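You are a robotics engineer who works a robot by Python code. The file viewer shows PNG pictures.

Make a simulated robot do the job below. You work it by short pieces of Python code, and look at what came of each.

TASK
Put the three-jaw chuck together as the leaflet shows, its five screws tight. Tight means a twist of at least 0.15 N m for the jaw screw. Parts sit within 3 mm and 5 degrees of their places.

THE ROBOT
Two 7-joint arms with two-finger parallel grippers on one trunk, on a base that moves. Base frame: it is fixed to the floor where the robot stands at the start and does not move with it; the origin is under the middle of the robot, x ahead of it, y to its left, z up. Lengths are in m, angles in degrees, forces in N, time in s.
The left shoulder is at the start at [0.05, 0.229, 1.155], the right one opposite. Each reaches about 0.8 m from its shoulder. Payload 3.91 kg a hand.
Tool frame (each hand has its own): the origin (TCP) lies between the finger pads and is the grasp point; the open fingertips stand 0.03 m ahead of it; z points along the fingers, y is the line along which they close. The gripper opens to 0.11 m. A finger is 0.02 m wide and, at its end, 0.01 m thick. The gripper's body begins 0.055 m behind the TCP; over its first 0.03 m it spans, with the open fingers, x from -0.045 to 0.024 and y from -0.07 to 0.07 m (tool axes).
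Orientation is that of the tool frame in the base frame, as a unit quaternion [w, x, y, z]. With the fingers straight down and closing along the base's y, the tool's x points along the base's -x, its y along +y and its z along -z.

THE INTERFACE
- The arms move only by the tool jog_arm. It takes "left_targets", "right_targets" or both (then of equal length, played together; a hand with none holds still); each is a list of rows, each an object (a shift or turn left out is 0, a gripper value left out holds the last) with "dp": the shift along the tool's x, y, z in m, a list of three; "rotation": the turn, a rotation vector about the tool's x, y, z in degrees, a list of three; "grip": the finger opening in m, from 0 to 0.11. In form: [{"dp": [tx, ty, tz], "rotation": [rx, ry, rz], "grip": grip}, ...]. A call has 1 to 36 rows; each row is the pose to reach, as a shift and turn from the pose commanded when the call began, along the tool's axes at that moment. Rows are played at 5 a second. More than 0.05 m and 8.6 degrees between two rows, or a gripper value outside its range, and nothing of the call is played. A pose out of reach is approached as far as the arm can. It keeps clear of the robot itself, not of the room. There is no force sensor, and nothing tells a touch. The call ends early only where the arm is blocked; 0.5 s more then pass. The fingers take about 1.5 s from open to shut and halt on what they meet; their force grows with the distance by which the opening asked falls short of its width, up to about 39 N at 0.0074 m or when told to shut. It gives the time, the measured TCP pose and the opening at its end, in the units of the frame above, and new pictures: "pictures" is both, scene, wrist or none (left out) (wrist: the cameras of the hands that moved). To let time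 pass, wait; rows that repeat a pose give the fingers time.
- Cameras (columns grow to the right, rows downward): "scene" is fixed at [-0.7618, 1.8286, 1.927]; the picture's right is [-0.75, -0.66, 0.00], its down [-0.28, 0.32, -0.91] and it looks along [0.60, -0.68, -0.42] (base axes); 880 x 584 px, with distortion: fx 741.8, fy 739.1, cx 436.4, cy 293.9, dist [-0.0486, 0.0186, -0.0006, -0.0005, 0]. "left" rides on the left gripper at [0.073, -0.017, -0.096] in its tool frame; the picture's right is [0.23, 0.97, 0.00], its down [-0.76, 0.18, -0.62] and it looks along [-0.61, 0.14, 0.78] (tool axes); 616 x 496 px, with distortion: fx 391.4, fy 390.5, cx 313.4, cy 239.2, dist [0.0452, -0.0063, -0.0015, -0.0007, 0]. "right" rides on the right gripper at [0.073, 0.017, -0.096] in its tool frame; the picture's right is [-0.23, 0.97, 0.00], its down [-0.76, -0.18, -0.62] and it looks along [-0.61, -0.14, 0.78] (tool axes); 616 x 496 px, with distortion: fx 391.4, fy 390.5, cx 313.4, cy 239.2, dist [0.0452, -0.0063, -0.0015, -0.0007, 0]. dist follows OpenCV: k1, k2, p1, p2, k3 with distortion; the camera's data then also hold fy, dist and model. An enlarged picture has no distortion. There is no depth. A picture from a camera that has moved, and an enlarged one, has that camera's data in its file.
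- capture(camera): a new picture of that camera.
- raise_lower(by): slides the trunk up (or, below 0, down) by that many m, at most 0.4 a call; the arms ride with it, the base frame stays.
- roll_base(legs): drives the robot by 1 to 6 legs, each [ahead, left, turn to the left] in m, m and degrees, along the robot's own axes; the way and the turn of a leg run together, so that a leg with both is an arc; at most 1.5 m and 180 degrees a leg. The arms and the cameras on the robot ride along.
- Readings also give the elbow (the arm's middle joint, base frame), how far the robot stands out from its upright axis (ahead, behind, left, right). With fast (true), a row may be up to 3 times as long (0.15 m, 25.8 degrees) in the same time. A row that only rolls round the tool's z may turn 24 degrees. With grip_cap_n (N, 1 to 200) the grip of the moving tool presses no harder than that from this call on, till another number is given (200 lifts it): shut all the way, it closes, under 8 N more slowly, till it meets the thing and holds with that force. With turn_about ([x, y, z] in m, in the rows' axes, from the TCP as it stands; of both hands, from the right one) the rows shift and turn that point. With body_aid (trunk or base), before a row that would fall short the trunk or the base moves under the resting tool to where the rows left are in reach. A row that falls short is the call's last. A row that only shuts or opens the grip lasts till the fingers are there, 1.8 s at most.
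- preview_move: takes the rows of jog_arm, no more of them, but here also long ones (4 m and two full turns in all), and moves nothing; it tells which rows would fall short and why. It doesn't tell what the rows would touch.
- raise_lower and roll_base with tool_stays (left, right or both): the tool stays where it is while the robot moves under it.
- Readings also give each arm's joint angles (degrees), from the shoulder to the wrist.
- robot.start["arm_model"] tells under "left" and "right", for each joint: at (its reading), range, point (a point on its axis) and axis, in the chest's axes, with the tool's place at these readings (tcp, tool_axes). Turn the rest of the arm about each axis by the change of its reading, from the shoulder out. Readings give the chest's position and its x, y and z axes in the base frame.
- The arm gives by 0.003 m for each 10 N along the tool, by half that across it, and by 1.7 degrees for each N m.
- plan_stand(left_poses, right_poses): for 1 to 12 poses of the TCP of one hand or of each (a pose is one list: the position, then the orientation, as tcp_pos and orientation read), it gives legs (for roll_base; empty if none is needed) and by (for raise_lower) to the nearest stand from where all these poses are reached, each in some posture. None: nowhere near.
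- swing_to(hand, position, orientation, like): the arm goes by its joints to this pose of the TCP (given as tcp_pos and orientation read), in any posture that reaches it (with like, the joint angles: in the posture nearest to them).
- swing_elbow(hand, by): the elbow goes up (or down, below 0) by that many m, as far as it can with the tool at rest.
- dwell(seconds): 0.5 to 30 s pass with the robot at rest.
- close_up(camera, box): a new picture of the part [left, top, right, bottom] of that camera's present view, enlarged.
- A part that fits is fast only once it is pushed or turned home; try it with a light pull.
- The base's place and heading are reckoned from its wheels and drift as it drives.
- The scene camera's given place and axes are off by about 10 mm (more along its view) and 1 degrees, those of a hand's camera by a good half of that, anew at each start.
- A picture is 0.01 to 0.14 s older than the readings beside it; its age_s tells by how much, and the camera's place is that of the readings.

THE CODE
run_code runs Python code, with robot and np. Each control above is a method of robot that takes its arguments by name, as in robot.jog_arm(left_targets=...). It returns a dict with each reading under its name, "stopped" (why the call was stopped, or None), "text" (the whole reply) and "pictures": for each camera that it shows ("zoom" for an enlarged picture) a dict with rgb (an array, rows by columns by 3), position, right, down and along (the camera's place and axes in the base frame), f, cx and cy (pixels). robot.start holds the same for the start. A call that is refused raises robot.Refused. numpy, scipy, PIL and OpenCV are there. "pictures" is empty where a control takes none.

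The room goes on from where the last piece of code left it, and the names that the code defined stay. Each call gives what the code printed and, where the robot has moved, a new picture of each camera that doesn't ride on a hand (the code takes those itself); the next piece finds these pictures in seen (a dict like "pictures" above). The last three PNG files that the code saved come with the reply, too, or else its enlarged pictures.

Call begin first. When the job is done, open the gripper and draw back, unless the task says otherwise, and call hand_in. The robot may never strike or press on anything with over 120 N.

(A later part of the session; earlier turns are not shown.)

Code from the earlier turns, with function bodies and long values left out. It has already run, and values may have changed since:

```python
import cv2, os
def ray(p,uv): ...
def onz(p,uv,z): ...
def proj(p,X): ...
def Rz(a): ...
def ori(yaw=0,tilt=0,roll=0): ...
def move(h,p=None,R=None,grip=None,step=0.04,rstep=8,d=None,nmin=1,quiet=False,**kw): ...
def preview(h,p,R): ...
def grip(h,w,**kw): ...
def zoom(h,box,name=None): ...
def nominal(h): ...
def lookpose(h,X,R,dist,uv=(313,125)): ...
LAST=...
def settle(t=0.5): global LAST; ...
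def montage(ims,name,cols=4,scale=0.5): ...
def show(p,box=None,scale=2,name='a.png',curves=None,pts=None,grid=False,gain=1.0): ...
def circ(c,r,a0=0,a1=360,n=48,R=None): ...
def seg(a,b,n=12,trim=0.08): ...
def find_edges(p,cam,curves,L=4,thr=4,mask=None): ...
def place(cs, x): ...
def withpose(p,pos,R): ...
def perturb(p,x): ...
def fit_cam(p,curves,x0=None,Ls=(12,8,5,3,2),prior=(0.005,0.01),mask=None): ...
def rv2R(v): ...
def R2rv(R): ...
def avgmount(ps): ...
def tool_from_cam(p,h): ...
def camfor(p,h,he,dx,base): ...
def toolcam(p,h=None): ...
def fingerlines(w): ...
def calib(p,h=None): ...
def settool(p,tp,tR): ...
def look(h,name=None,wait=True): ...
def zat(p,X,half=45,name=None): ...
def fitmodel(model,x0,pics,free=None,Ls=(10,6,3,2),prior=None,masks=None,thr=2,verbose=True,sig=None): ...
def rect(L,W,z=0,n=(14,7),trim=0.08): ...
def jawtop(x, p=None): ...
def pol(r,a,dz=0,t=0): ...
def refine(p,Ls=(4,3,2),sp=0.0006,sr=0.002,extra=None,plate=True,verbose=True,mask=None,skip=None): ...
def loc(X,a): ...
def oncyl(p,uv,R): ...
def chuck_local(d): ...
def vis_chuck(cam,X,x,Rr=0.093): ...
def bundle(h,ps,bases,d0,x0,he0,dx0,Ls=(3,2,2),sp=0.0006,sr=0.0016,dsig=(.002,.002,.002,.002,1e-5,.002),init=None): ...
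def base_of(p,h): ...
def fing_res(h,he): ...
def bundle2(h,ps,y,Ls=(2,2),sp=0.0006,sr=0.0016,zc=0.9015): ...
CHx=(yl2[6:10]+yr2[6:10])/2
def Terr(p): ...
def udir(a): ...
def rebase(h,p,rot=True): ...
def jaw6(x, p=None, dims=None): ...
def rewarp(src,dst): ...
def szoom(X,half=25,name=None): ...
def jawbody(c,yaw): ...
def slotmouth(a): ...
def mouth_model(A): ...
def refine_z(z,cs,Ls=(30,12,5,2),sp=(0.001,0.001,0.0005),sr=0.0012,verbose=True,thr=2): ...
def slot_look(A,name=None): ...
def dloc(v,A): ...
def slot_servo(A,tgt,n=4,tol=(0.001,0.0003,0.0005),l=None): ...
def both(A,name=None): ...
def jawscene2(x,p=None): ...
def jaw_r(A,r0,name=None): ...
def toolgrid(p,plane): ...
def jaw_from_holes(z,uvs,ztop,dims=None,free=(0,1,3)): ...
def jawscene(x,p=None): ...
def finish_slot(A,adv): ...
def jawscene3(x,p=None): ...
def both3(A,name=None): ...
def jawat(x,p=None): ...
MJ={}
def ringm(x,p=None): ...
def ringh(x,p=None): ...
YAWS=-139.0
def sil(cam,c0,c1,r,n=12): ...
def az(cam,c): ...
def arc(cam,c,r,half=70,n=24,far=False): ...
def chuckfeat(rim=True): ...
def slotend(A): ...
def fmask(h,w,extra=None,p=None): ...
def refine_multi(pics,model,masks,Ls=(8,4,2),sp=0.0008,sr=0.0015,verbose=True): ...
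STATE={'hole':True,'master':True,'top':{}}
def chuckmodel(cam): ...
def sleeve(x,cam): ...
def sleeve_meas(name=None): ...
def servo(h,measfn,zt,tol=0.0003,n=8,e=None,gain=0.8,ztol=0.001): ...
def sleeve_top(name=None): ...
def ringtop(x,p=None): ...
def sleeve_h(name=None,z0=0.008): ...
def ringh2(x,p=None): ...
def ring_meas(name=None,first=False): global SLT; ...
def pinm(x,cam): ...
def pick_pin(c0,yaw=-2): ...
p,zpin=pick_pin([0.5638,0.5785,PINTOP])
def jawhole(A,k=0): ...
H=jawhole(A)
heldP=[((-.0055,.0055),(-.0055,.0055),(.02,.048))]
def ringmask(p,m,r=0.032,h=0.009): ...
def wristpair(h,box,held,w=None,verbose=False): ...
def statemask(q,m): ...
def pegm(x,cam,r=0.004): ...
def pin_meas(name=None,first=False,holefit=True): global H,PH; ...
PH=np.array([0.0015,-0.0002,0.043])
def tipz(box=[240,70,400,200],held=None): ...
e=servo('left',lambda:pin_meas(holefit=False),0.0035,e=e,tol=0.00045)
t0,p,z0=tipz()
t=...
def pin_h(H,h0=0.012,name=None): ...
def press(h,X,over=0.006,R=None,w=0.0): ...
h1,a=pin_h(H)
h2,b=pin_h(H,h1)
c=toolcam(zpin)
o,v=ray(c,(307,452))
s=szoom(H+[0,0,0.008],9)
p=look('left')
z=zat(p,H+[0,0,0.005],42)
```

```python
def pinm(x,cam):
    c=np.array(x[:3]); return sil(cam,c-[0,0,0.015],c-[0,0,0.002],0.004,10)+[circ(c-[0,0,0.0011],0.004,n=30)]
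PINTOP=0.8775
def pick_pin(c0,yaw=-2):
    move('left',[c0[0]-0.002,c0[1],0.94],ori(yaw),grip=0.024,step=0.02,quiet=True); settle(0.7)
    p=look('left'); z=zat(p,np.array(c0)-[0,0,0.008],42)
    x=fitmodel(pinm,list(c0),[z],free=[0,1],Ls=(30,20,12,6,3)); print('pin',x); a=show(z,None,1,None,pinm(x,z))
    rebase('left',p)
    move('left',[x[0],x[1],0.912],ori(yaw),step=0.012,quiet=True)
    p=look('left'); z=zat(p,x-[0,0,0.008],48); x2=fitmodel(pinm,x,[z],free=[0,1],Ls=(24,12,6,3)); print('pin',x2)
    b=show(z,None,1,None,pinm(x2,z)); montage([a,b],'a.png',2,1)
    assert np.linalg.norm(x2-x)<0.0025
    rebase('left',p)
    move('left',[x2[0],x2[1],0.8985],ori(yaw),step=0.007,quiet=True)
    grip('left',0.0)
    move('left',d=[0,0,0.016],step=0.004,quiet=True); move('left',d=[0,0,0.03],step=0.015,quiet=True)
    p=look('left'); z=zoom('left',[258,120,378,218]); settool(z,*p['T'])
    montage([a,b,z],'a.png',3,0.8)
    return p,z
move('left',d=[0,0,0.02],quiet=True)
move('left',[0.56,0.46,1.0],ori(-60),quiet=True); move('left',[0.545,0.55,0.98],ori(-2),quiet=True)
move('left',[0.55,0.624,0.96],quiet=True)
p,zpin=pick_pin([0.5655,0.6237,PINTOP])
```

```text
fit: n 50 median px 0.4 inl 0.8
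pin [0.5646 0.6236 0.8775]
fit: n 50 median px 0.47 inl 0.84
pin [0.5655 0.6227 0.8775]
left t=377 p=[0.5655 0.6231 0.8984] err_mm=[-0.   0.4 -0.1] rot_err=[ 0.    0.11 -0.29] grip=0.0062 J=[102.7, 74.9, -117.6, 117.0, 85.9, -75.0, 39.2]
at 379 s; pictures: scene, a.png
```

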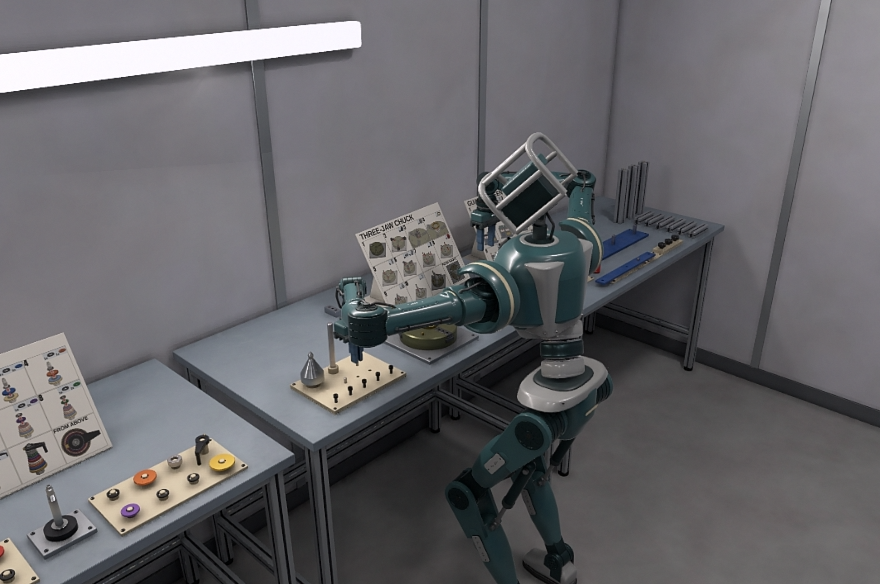

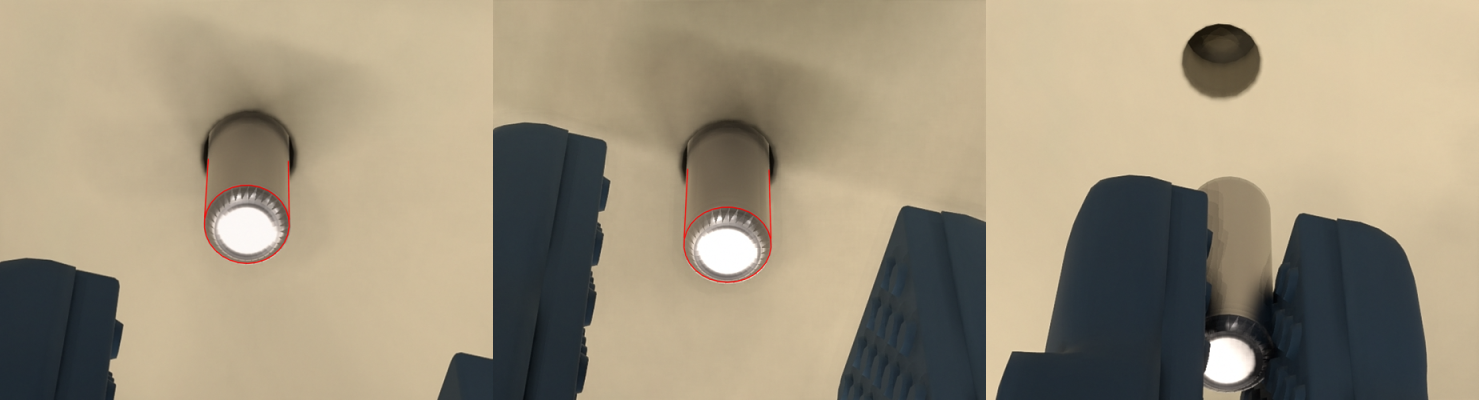

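```python
def statemask(q,m):
    ringmask(q,m)
    for A_,hh in STATE.get('pins',{}).items():
        c=jawhole(A_); P=np.vstack([circ(c,.0052,n=16),circ(c+[0,0,0.017],.0052,n=16)]); uv=np.clip(proj(q,P),-3000,3000).astype(np.int32)
        cv2.fillConvexPoly(m,cv2.convexHull(uv),1)
    return m
STATE['pins']={60:1}
def to_hole(H,PH,clear=0.007,via=True):
    R=ori(YAWS); tgt=H+[0,0,clear]-R@PH
    if via:
        move('left',[0.55,0.50,1.0],ori(-10),quiet=True); move('left',[0.57,0.42,1.0],ori(-80),quiet=True)
    move('left',[tgt[0],tgt[1],max(1.0,tgt[2]+0.03)],R,quiet=True); move('left',tgt,step=0.012)
A=-60; H=jawhole(A); PH=np.array([0.0012,-0.0002,0.0432])
to_hole(H,PH)
e=pin_meas('a.png',True)
```

```text
left t=386 p=[0.5972 0.2615 0.9506] err_mm=[-3.3  1.  -1.7] rot_err=[ 0.17  0.19 -0.04] grip=0.0062 J=[98.5, 12.1, -101.5, 97.3, 97.2, -79.5, -55.6]
refine [ 0.03 -1.18 -0.93 -0.65  0.83  0.69] n [136, 42] med 0.2
fit: n 30 median px 0.09 inl 1.0
PH [ 0.7161 -0.0542 44.3572]
fit: n 61 median px 0.45 inl 0.84
rel [-3.23 -0.97  3.57] by wrist [-2.96 -0.54  4.73] hole [ 0.06 -0.32  0.  ] rot [0.05 0.11 0.08]
at 387 s; pictures: scene, a.png
```

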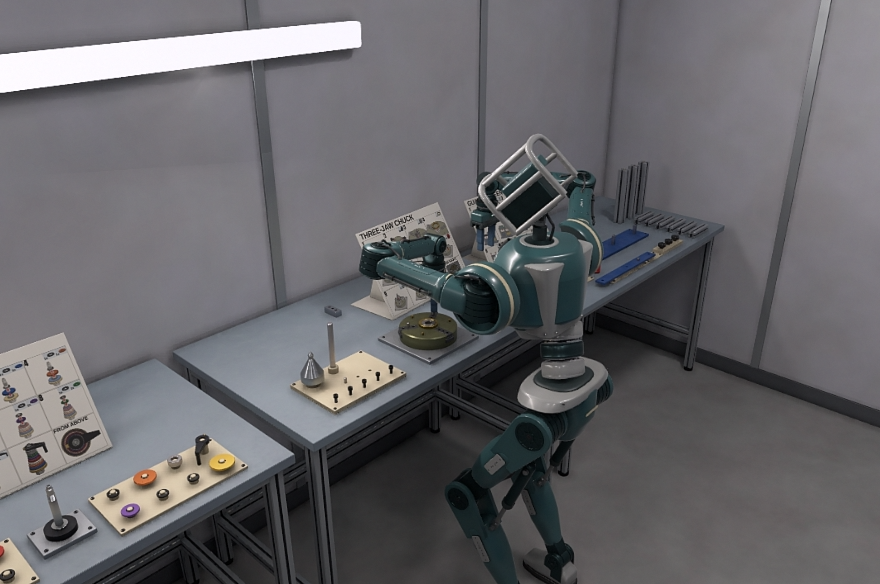

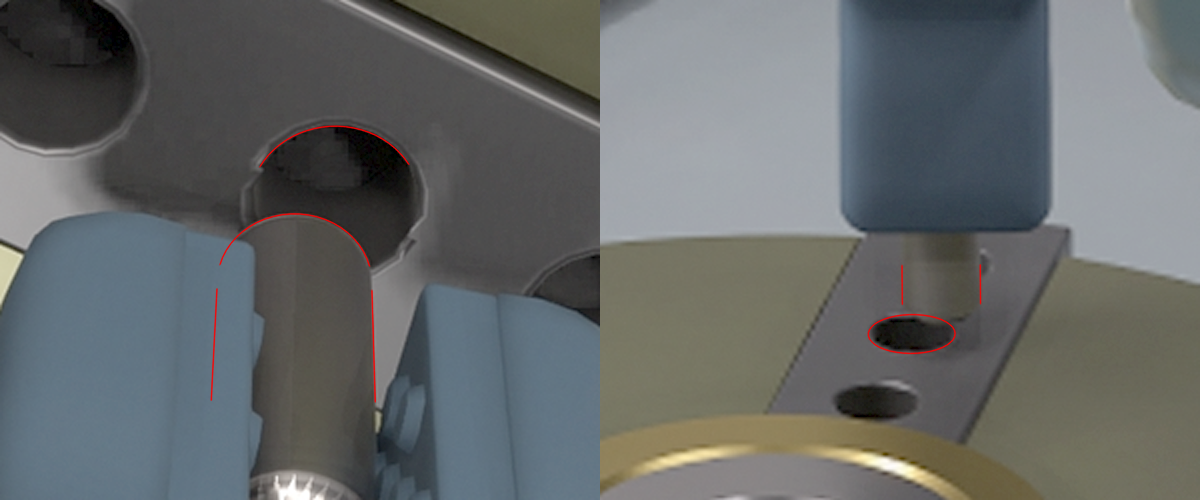

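```python
def insert_pin(e):
    e=servo('left',lambda:pin_meas(holefit=False),0.0035,e=e,tol=0.0005)
    move('left',d=[0,0,-e[2]-0.0035],step=0.002,quiet=True)
    t,p,z=tipz()
    assert t[2]<-0.002
    move('left',d=[-t[0]*0.5,-t[1]*0.5,-0.0125-t[2]],step=0.002,quiet=True,tol=0.012); t,p,z=tipz()
    move('left',d=[0,0,0.002],quiet=True,tol=0.012)
    grip('left',0.018,quiet=True,tol=0.012); move('left',d=[0,0,0.04],step=0.012,quiet=True)
    s=szoom(H+[0,0,0.008],9)
    montage([z,show(s,(150,40,766,540),1,None,[circ(H+[0,0,0.016],0.003)],gain=1.5)],'a.png',2,1)
    p,z=wristpair('left',[240,70,400,200],[]); rebase('left',p)
insert_pin(e); STATE['pins'][A]=1
```

```text
rel [ 0.57 -0.29  3.7 ] by wrist [ 0.53 -0.38  3.56] hole [0. 0. 0.] rot [0.05 0.09 0.02]
rel [ 0.59 -0.26  3.71] by wrist [ 0.56 -0.35  3.58] hole [0. 0. 0.] rot [0.04 0.08 0.03]
rel [-0.4   0.89  3.17] by wrist [-0.43  0.87  3.1 ] hole [0. 0. 0.] rot [0.05 0.1  0.08]
rel [0.13 0.02 3.06] by wrist [0.14 0.   3.06] hole [0. 0. 0.] rot [0.05 0.09 0.  ]
tip [ 0.29  0.15 -3.32] err [-2.03 -0.52 -2.6 ] [ 0.1  -0.04  0.01]
tip [ 0.33  0.14 -9.56] err [-1.9  -0.39  0.34] [ 0.02 -0.1   0.06]
at 397 s; pictures: scene, a.png
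```

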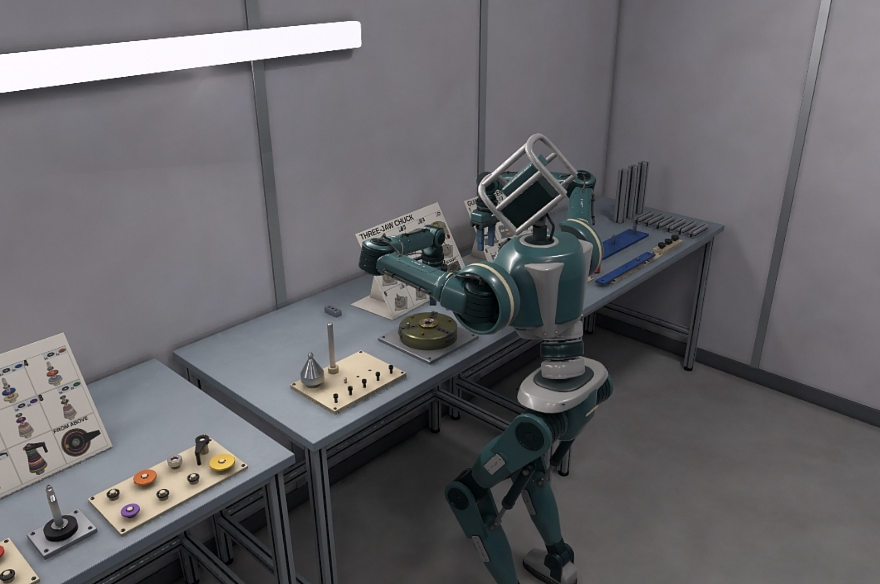

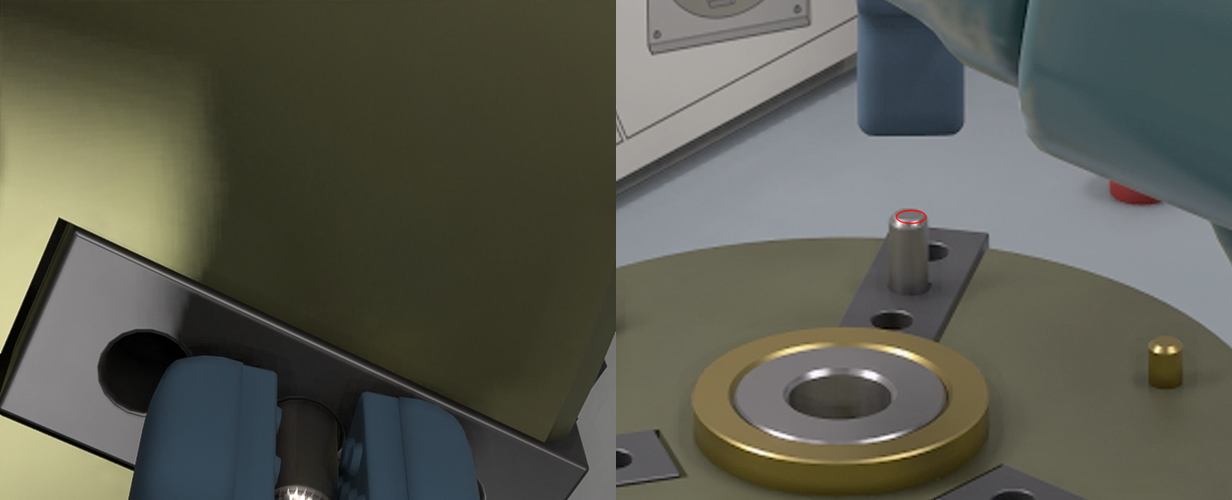

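```python
move('left',d=[0,0,0.02],quiet=True)
move('left',[0.57,0.42,1.0],ori(-70),quiet=True); move('left',[0.54,0.54,0.98],ori(-2),quiet=True)
move('left',[0.545,0.668,0.96],quiet=True)
p,zpin=pick_pin([0.5672,0.6683,PINTOP])
move('left',[0.545,0.66,0.96],quiet=True); move('left',[0.54,0.56,0.98],quiet=True)
A=180; H=jawhole(A); PH=np.array([0.001,-0.0002,0.0438])
to_hole(H,PH)
e=pin_meas('b.png',True)
```

```text
fit: n 50 median px 0.49 inl 0.8
pin [0.5659 0.6675 0.8775]
fit: n 39 median px 0.44 inl 0.69
pin [0.5662 0.6687 0.8775]
left t=408 p=[0.5662 0.6678 0.8984] err_mm=[-0.  -0.9 -0.1] rot_err=[0.   0.23 0.05] grip=0.0067 J=[104.4, 79.7, -118.7, 112.4, 87.0, -75.9, 30.1]
left t=419 p=[0.508  0.3174 0.9526] err_mm=[ 0.4 -2.3 -0.3] rot_err=[-0.08  0.21  0.22] grip=0.0067 J=[102.0, 23.7, -102.9, 122.9, 95.3, -77.3, -41.7]
refine [-0.7   0.11 -0.64 -1.34 -1.45 -0.66] n [94, 45] med 0.19
fit: n 40 median px 0.13 inl 0.97
PH [ 0.5632 -0.2596 44.022 ]
fit: n 62 median px 0.53 inl 0.81
rel [-1.46 -2.3   6.36] by wrist [-1.09 -2.05  6.58] hole [-0.24 -0.36  0.  ] rot [-0.19  0.15  0.2 ]
at 419 s; pictures: scene, a.png, b.png
```

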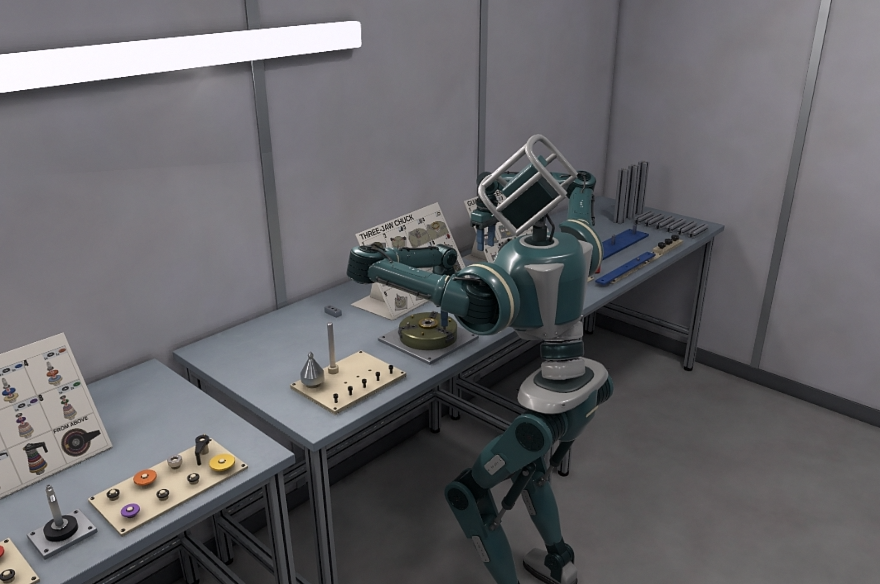

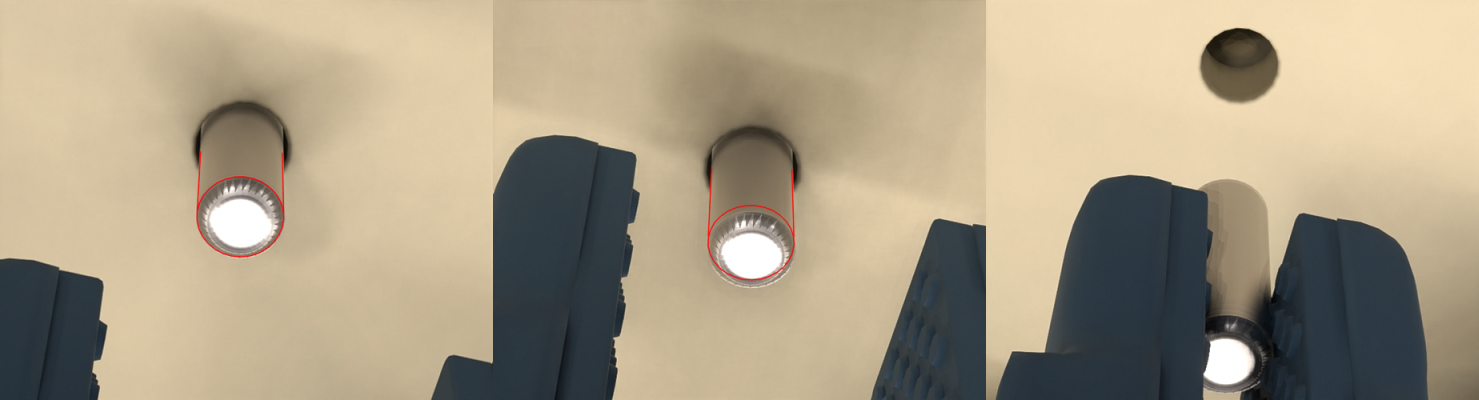

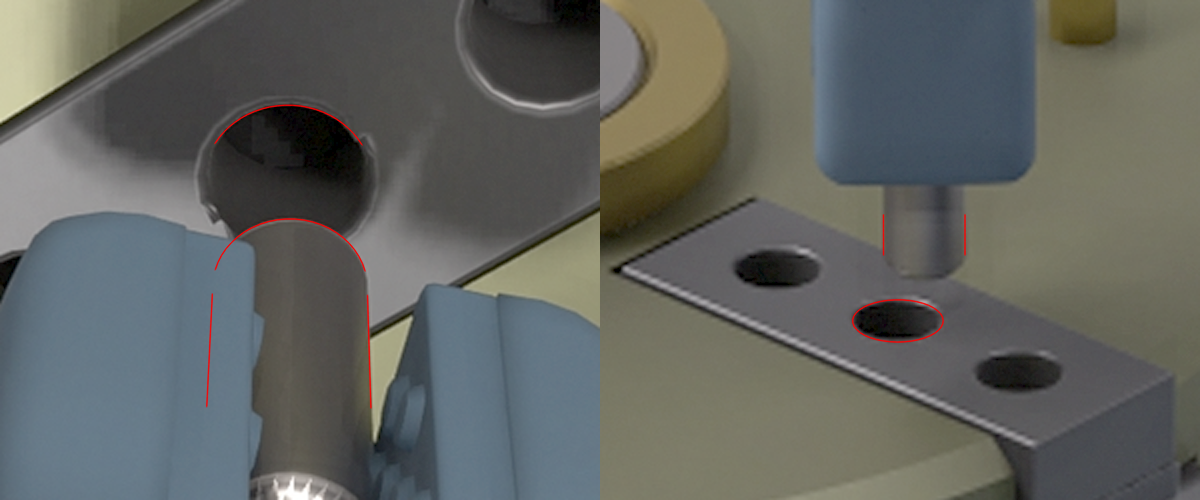

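```python
insert_pin(e); STATE['pins'][A]=1
move('left',d=[0,0,0.02],quiet=True)
R=ori(-60,-10); move('left',lookpose('left',CHx[:3],R,0.25,(313,140)),R,grip=0.11); settle(1)
p=look('left'); refine_multi([p],chuckmodel,[statemask(p,fmask('left',0.11,None,p))]); z=zat(p,CHx[:3],140,'b.png')
def jawat2(x,p=None):
    c=jawat(x); return [c[0],c[2]]
for A in (60,180,-60):
    MJ[A]=fitmodel(jawat2,MJ[A],[z],free=[0,1,4],Ls=(4,2),masks=[statemask(z,np.zeros(z['rgb'].shape[:2],np.uint8))]); print(A,MJ[A][:3]*1000,MJ[A][4])
```

```text
rel [-0.63 -0.25  3.19] by wrist [-0.6  -0.14  3.42] hole [0. 0. 0.] rot [-0.15  0.18  0.16]
rel [ 0.85 -0.33  3.28] by wrist [ 0.82 -0.34  3.29] hole [0. 0. 0.] rot [-0.18  0.14  0.23]
rel [0.19 0.46 3.23] by wrist [0.16 0.49 3.29] hole [0. 0. 0.] rot [-0.21  0.16  0.24]
tip [ 0.28  0.34 -3.52] err [-0.74 -2.45 -0.71] [-0.13  0.18  0.19]
tip [ 0.17  0.22 -8.95] err [-0.81 -2.4   2.84] [-0.12  0.04  0.22]
left t=431 p=[0.5652 0.317  1.04  ] err_mm=[1.6 0.7 2.3] rot_err=[-0.02  0.08  0.13] grip=0.1098 J=[115.5, 17.0, -104.4, 103.0, 116.1, -88.3, 20.0]
refine [ 0.92  0.48  0.5   0.21 -0.96 -0.77] n [211] med 0.21
fit: n 40 median px 0.25 inl 1.0
60 [63.8225 -0.23    0.6   ] -0.454719632222825
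fit: n 40 median px 0.3 inl 0.95
180 [63.4019 -0.2966  0.6   ] -0.11827220038378737
fit: n 35 median px 0.33 inl 0.97
-60 [63.6381  0.4917  0.6   ] -0.23626888779784372
at 433 s; pictures: scene, a.png, b.png
```

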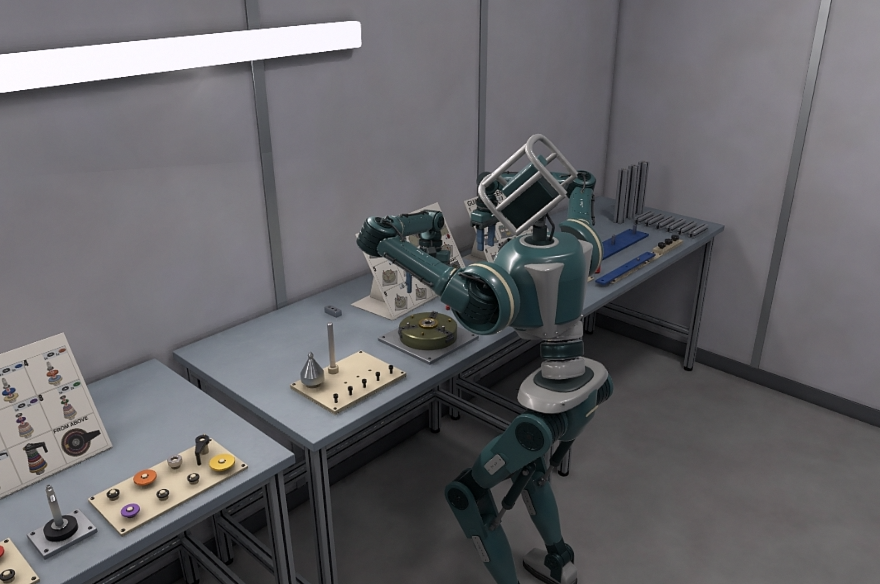

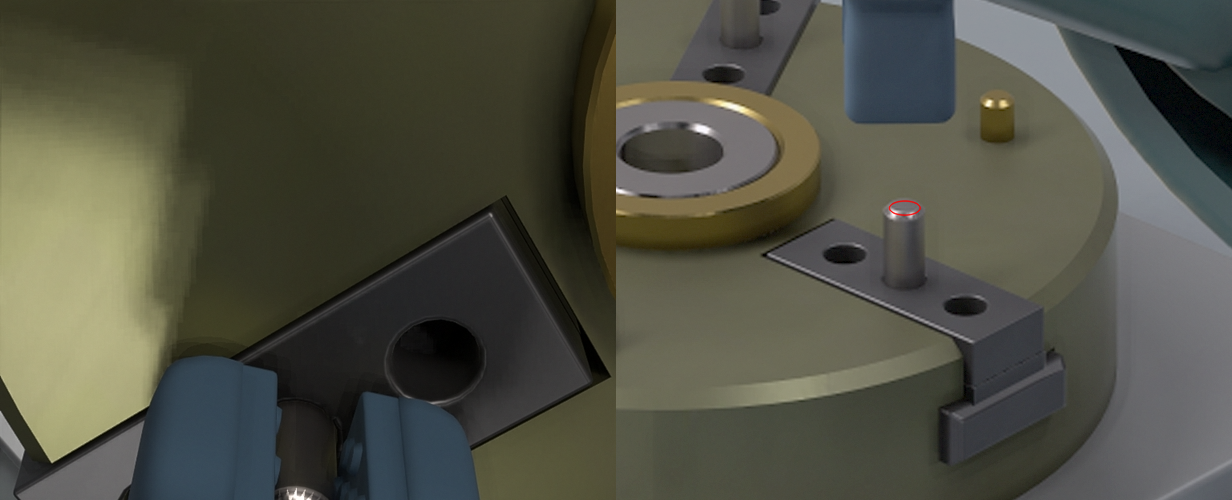

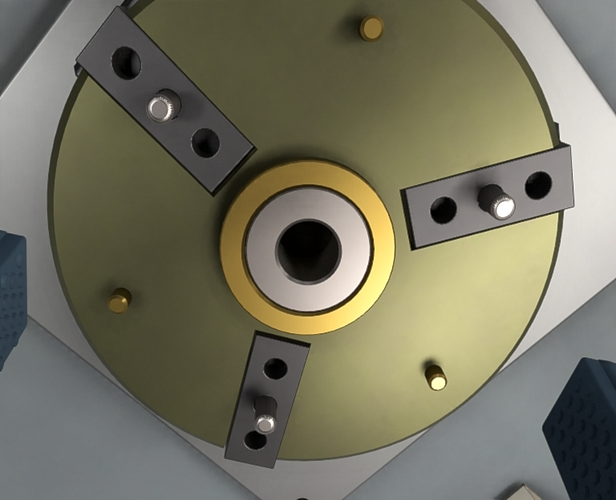

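```python
tA=np.array([0.9308,0.3854,0.872]); R=ori(-4.5,40)
gA=np.array([0.918,0.3864,0.8835])
preview('left',gA,R)
move('left',[0.70,0.42,1.02],ori(-4.5,10),grip=0.045,quiet=True)
move('left',[0.85,0.395,0.96],R)
p1=look('left'); zt1=zat(p1,tA-[0,0,.008],55,'a.png')
move('left',[0.895,0.388,0.925],R)
p2=look('left','c.png'); zt2=zat(p2,tA-[0,0,.008],70,'b.png')
```

```text
every row is in reach
left t=436 p=[0.8511 0.3979 0.9619] err_mm=[1.1 2.9 1.9] rot_err=[ 0.14  0.33 -0.21] grip=0.0453 J=[104.0, 21.6, -121.3, 77.4, 70.7, -44.4, 66.1]
left t=438 p=[0.8947 0.3875 0.9251] err_mm=[-0.3 -0.5  0.1] rot_err=[ 0.03  0.34 -0.25] grip=0.0453 J=[95.3, 14.0, -118.8, 58.7, 75.6, -40.7, 55.3]
at 438 s; pictures: scene, a.png, c.png, b.png
```

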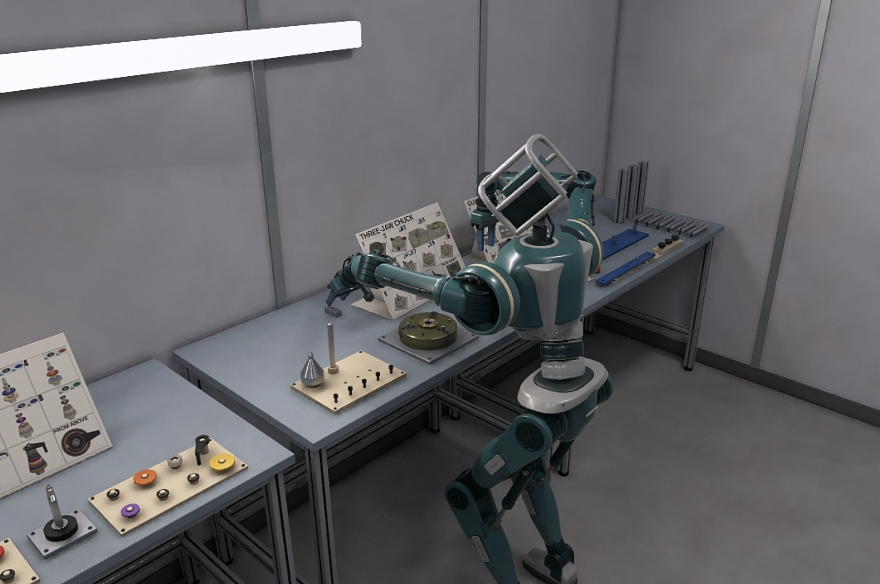

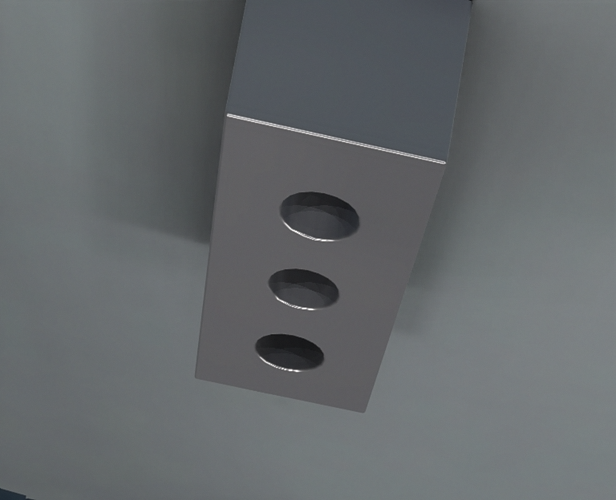

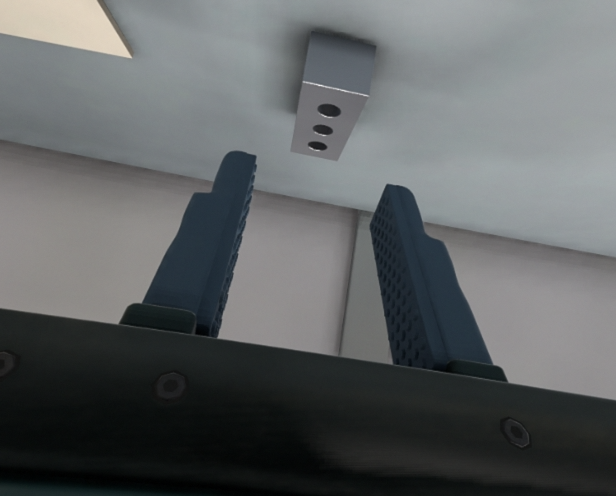

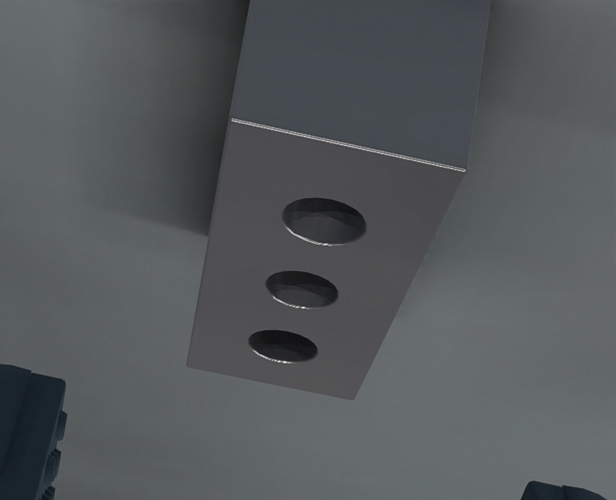

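```python
for zt in (0.871,0.873,0.875):
    Hh=onz(zt2,np.array([(324,221),(301,289),(283,346)],float),zt); Cn=onz(zt2,np.array([(232,120),(465,170),(354,400),(187,366)],float),zt)
    print(zt,Hh.mean(0),np.linalg.norm(Hh[0]-Hh[2])/2,[round(np.linalg.norm(Cn[i]-Cn[(i+1)%4]),4) for i in range(4)],Cn.mean(0))
print(onz(p2,np.array([(311,32),(375,45)],float),0.85),onz(p2,np.array([(303,82),(368,96)],float),0.874))
xt=fitmodel(jawtop,list(onz(zt2,(301,289),0.874))+[-4.5,0.058,0.022,0.016,0.0046,0.0046],[zt2],free=[0,1,2,3,4,5,7,8],Ls=(14,8,4,2)); print(xt)
show(zt2,None,1,'a.png',jawtop(xt),gain=1.4)
```

```text
0.871 [0.9281 0.3853 0.871 ] 0.015874194122430515 [np.float64(0.023), np.float64(0.0585), np.float64(0.0234), np.float64(0.0582)] [0.9269 0.3854 0.871 ]
0.873 [0.9242 0.3851 0.873 ] 0.015471231214513296 [np.float64(0.0225), np.float64(0.057), np.float64(0.0228), np.float64(0.0567)] [0.9231 0.3852 0.873 ]
0.875 [0.9204 0.385  0.875 ] 0.015068268306596019 [np.float64(0.0219), np.float64(0.0555), np.float64(0.0222), np.float64(0.0552)] [0.9193 0.3851 0.875 ]
[[0.8997 0.3746 0.85  ]
 [0.8997 0.3978 0.85  ]] [[0.8931 0.3751 0.874 ]
 [0.8937 0.3971 0.874 ]]
fit: n 94 median px 0.22 inl 0.98
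[ 0.9296  0.3853  0.8702 -2.1899  0.0607  0.0238  0.016   0.0045  0.0043]
at 438 s; pictures: a.png
```

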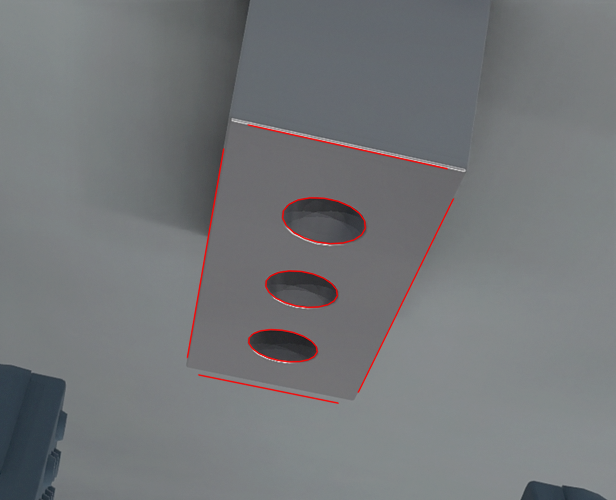

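```python
rebase('left',p2)
R=ori(-2.2,40); gA=np.array([0.9285,0.3853,0.8835])-0.014*udir(-2.2)
move('left',gA+[-0.004,0,0.02],R,step=0.012,quiet=True)
move('left',gA,R,step=0.008)
p=look('left'); print(p['T'][0]-gA)
s=szoom([0.93,0.385,0.87],14,'a.png')
```

```text
left t=440 p=[0.9134 0.3867 0.884 ] err_mm=[-1.1  0.9  0.5] rot_err=[-0.08  0.12 -0.27] grip=0.0453 J=[87.8, 8.1, -118.6, 45.3, 76.7, -37.5, 52.2]
[-0.0009 -0.0001 -0.0001]
at 441 s; pictures: scene, a.png
```

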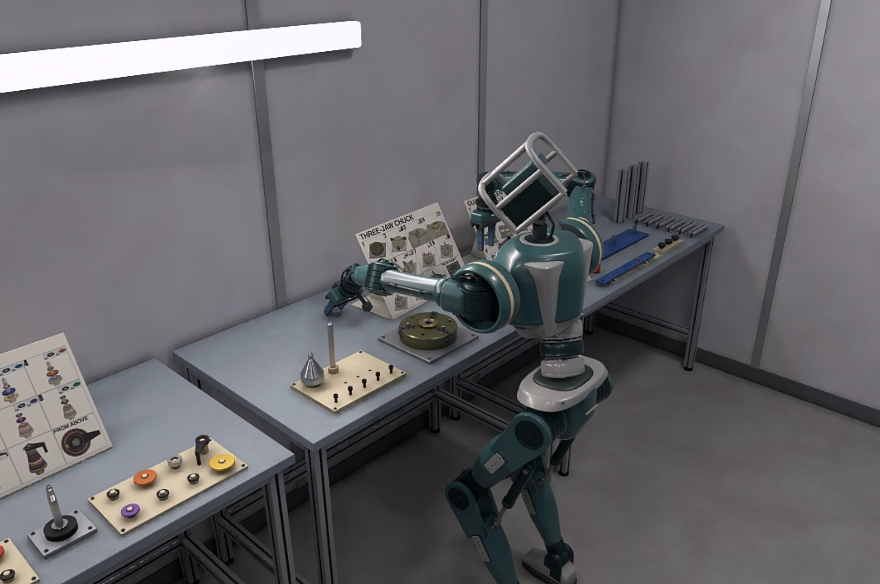

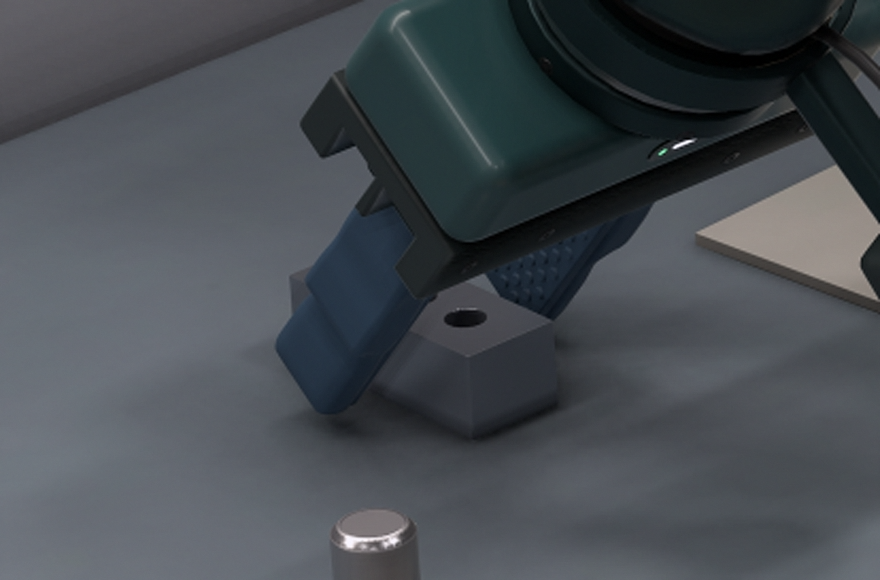

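```python
grip('left',0.0)
move('left',d=[-0.005,0,0.03],step=0.012,quiet=True)
move('left',[0.781,0.49,0.9135],quiet=True)
move('left',[0.781,0.49,0.8830],step=0.008)
grip('left',0.045,quiet=True)
move('left',d=[-0.01,0,0.06],quiet=True)
move('left',[0.78,0.49,0.97],ori(-92))
p1=look('left'); zt1=zat(p1,[0.795,0.49,0.865],60,'a.png')
move('left',[0.795,0.49,0.94],ori(-2.2))
p2=look('left'); zt2=zat(p2,[0.795,0.49,0.865],85,'b.png')
```

```text
left t=441 p=[0.9134 0.3862 0.8836] err_mm=[-1.1  0.4  0.1] rot_err=[ 0.27 -0.03  0.1 ] grip=0.0237 J=[87.8, 7.9, -118.9, 45.4, 75.8, -37.7, 53.4]
left t=445 p=[0.7797 0.49   0.8827] err_mm=[-1.3  0.  -0.3] rot_err=[ 0.13 -0.14  0.17] grip=0.0237 J=[96.0, 40.6, -122.3, 96.2, 45.2, -44.1, 80.9]
left t=450 p=[0.7778 0.4909 0.9687] err_mm=[-2.2  0.9 -1.3] rot_err=[-0.09 -0.24 -0.27] grip=0.0444 J=[103.3, 27.1, -115.2, 63.8, 109.4, -78.6, -60.4]
left t=453 p=[0.7934 0.4902 0.9396] err_mm=[-1.6  0.2 -0.4] rot_err=[0.12 0.23 0.02] grip=0.0444 J=[101.2, 22.2, -121.8, 56.3, 114.8, -74.1, 25.1]
at 453 s; pictures: scene, a.png, b.png
```

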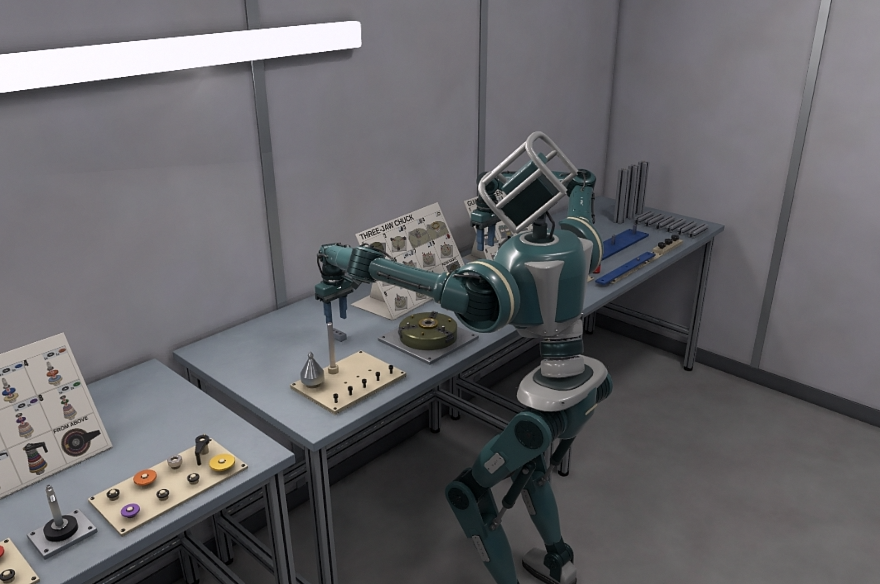

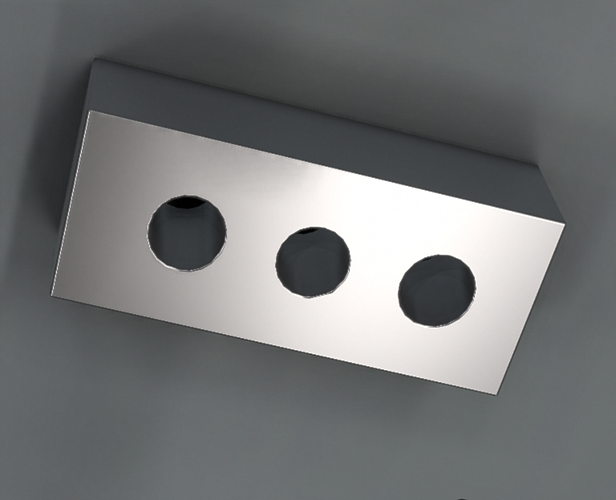

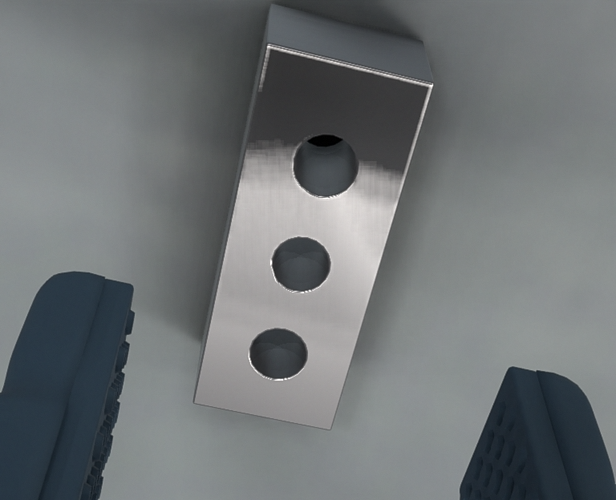

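```python
def topjaw(x,p=None):
    # cx,cy,z,yaw,L,W,pitch,r,rmid,offset of the block's middle along its axis
    return place([c+[x[9],0,0] for c in rect(x[4],x[5])]+[circ([k*x[6],0,0],x[7] if k else x[8],n=24) for k in (-1,0,1)],x)
for z,uv in ((zt1,(313,262)),(zt2,(300,264))):
    xt=fitmodel(topjaw,list(onz(z,uv,0.870))+[-2.2,0.060,0.024,0.016,0.0047,0.0045,0],[z],free=[0,1,2,3,4,5,7,8,9],Ls=(10,6,4,2)); print(xt[:4],xt[4:]*1000)
show(zt2,None,1,'a.png',topjaw(xt),gain=1.4)
print(onz(zt2,np.array([(273,5),(423,41)],float),0.85),onz(zt2,np.array([(267,45),(433,84)],float),xt[2]))
```

```text
fit: n 73 median px 0.22 inl 0.95
[ 0.7954  0.4904  0.87   -1.9061] [  20459.6229 7176611.1249      16.           4.7468       4.566    10199.1418]
fit: n 114 median px 0.14 inl 0.96
[ 0.7954  0.489   0.8703 -2.0371] [58.5131 23.4892 16.      4.691   4.5261 -0.8995]
[[0.7645 0.4786 0.85  ]
 [0.7652 0.502  0.85  ]] [[0.7645 0.4783 0.8703]
 [0.7652 0.5018 0.8703]]
at 453 s; pictures: a.png
```

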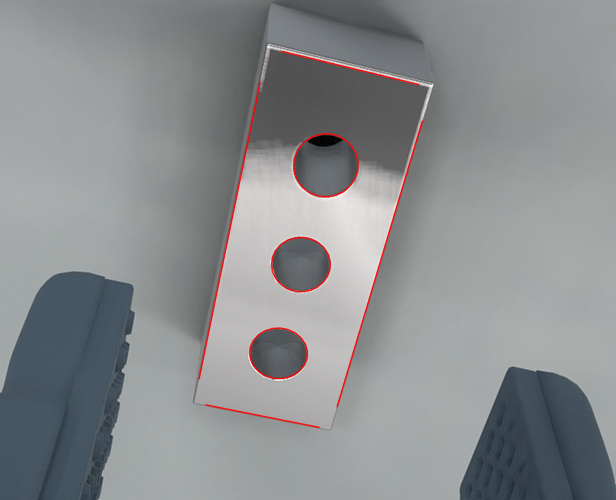

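```python
x1=fitmodel(topjaw,np.r_[0.7954,0.4904,0.87,-1.9,xt[4:]],[zt1],free=[0,1,2,3,4,5,7,8,9],Ls=(4,3,2)); print(x1[:4],x1[4:]*1000)
TJ=[0.0587,0.0236,0.016,0.0047,0.00453]
rebase('left',p2)
move('left',[xt[0]-0.001,xt[1],0.8845],ori(xt[3]),step=0.012)
grip('left',0.0)
move('left',d=[0,0,0.06],step=0.015,quiet=True)
p=look('left'); z=zoom('left',[200,70,446,270]); settool(z,*p['T'])
def top6(x,p=None):
    # pose of the middle hole's top in the tool frame; x[6]: offset of the block along the tool's x; x[7]: radius of the +x hole; x[8] its distance
    cs=[c+[x[6],0,0] for c in rect(TJ[0],TJ[1])]+[circ([-0.016,0,0],TJ[3],n=24),circ([0,0,0],TJ[4],n=24),circ([x[8],0,0],x[7],n=24)]
    R=rv2R(x[3:6]); return [c@R.T+x[:3] for c in cs]
fm=cv2.erode(fmask('left',0.0237,None,z),np.ones((11,11),np.uint8))
xh=fitmodel(top6,[-0.001,0,0.0143,0,0,0,0.001,TJ[3],0.016],[toolcam(z)],free=[0,1,2,5],Ls=(14,8,4,2),masks=[fm]); print(xh*1000)
show(toolcam(z),None,1.2,'a.png',top6(xh),gain=1.5)
```

```text
fit: n 114 median px 0.15 inl 0.96
[ 0.7953  0.4905  0.8701 -1.9362] [58.644  23.4896 16.      4.73    4.5393 -1.073 ]
left t=455 p=[0.7943 0.4865 0.8843] err_mm=[-0.1 -2.5 -0.2] rot_err=[-0.35 -0.22  0.2 ] grip=0.0444 J=[94.9, 21.4, -121.2, 54.3, 112.1, -69.2, 25.4]
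left t=456 p=[0.7943 0.4866 0.8843] err_mm=[-0.1 -2.4 -0.2] rot_err=[-0.23 -0.23  0.2 ] grip=0.0237 J=[94.9, 21.4, -121.2, 54.3, 112.1, -69.1, 25.5]
fit: n 84 median px 0.57 inl 0.76
[-1.4557 -0.2696 14.018   0.      0.     -8.0368  1.      4.7    16.    ]
at 457 s; pictures: scene, a.png
```

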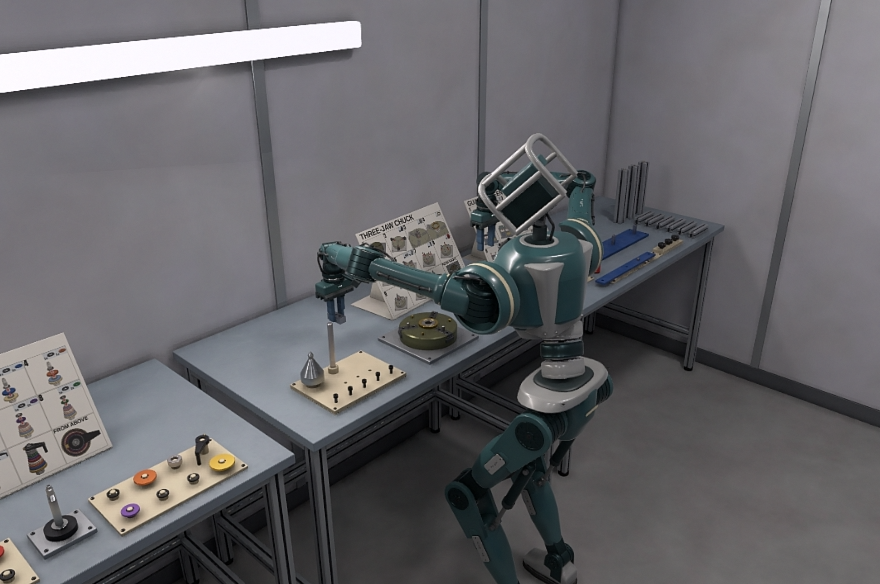

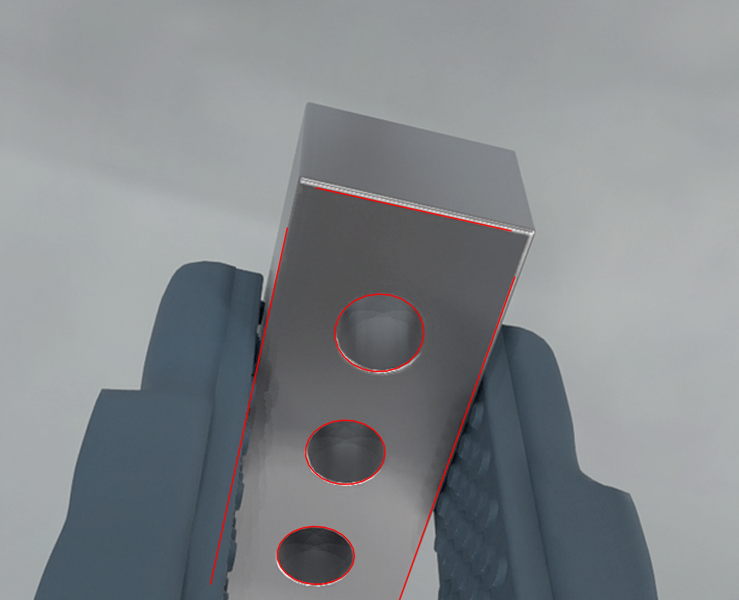

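```python
xh_=fitmodel(lambda x,p:top6(x)[4:],xh,[toolcam(z)],free=[0,1,2,5],Ls=(3,2)); print(xh_*1000)
XT=xh.copy(); XT[5]=0.5*(xh[5]+xh_[5])*0.6
A=60; H=jawhole(A); yaw=A+CHx[3]+MJ[A][4]*0.5; R=ori(yaw)
tgt=H+[0,0,0.040]-R@XT[:3]
move('left',[0.72,0.46,0.99],ori(20),quiet=True); move('left',tgt+[0,0,0.03],R,quiet=True); move('left',tgt,step=0.012)
heldT=[((-.032,.032),(-.0135,.0135),(.012,.036))]
def topscene(x,cam):
    # x: middle hole top, yaw of the outward direction
    s=np.sign((Rz(-x[3])@(cam['position']-np.array(x[:3])))[1]); e=np.sign((Rz(-x[3])@(cam['position']-np.array(x[:3])))[0])
    a,b,w=-0.0304,0.0285,0.0119; xe=b if e>0 else a
    cs=[seg([a,s*w,-0.02],[b,s*w,-0.02],24,0.04),seg([a,s*w,0],[-0.013,s*w,0],8),seg([0.013,s*w,0],[b,s*w,0],8),seg([xe,-w,-0.02],[xe,w,-0.02],8),seg([xe,-w,0],[xe,w,0],8),
        seg([a,s*w,-0.02],[a,s*w,0],8),seg([b,s*w,-0.02],[b,s*w,0],8),seg([xe,-s*w,-0.02],[xe,-s*w,0],8)]
    return place(cs,x)
def top_meas(h,name=None,first=False,pinvis=True):
    p,z=wristpair(h,[200,20,446,220],heldT,verbose=first)
    c0=p['T'][0]+p['T'][1]@XT[:3]; ax=p['T'][1]@rv2R(XT[3:6])@np.array([-SGN,0,0]); yw=np.degrees(np.arctan2(ax[1],ax[0]))
    dy=(yw-(A+CHx[3]+MJ[A][4])+180)%360-180
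    s=szoom(H+[0,0,0.02],12)
    print('rel',np.round(loc(c0,A)*1000-loc(H,A)*1000,2),'yaw err',round(dy,2),'tilt',Terr(p)[1][:2])
    if name: montage([show(z,None,1,None,jawat(MJ[A]),gain=1.6),show(s,(150,40,766,540),1,None,topscene(np.r_[c0,yw],s)+sil(s,H,H+[0,0,.015],.004),gain=1.8)],name,2,1)
    return c0-H,dy
SGN=1
e,dy=top_meas('left','a.png',True)
```

```text
fit: n 67 median px 0.42 inl 0.82
[-2.0542 -0.1302 14.7337  0.      0.     -5.7364  1.      4.7    16.    ]
left t=461 p=[0.6054 0.3704 0.9553] err_mm=[ 0.4  0.  -0.8] rot_err=[-0.15 -0.21  0.22] grip=0.0237 J=[119.1, 23.2, -126.8, 108.4, 110.5, -60.3, 128.3]
refine [-0.93 -1.55  1.41  0.55  0.1  -1.  ] n [19, 14] med 0.21
rel [-2.26 -0.4  40.44] yaw err 0.54 tilt [-0.07 -0.13]
at 461 s; pictures: scene, a.png
```

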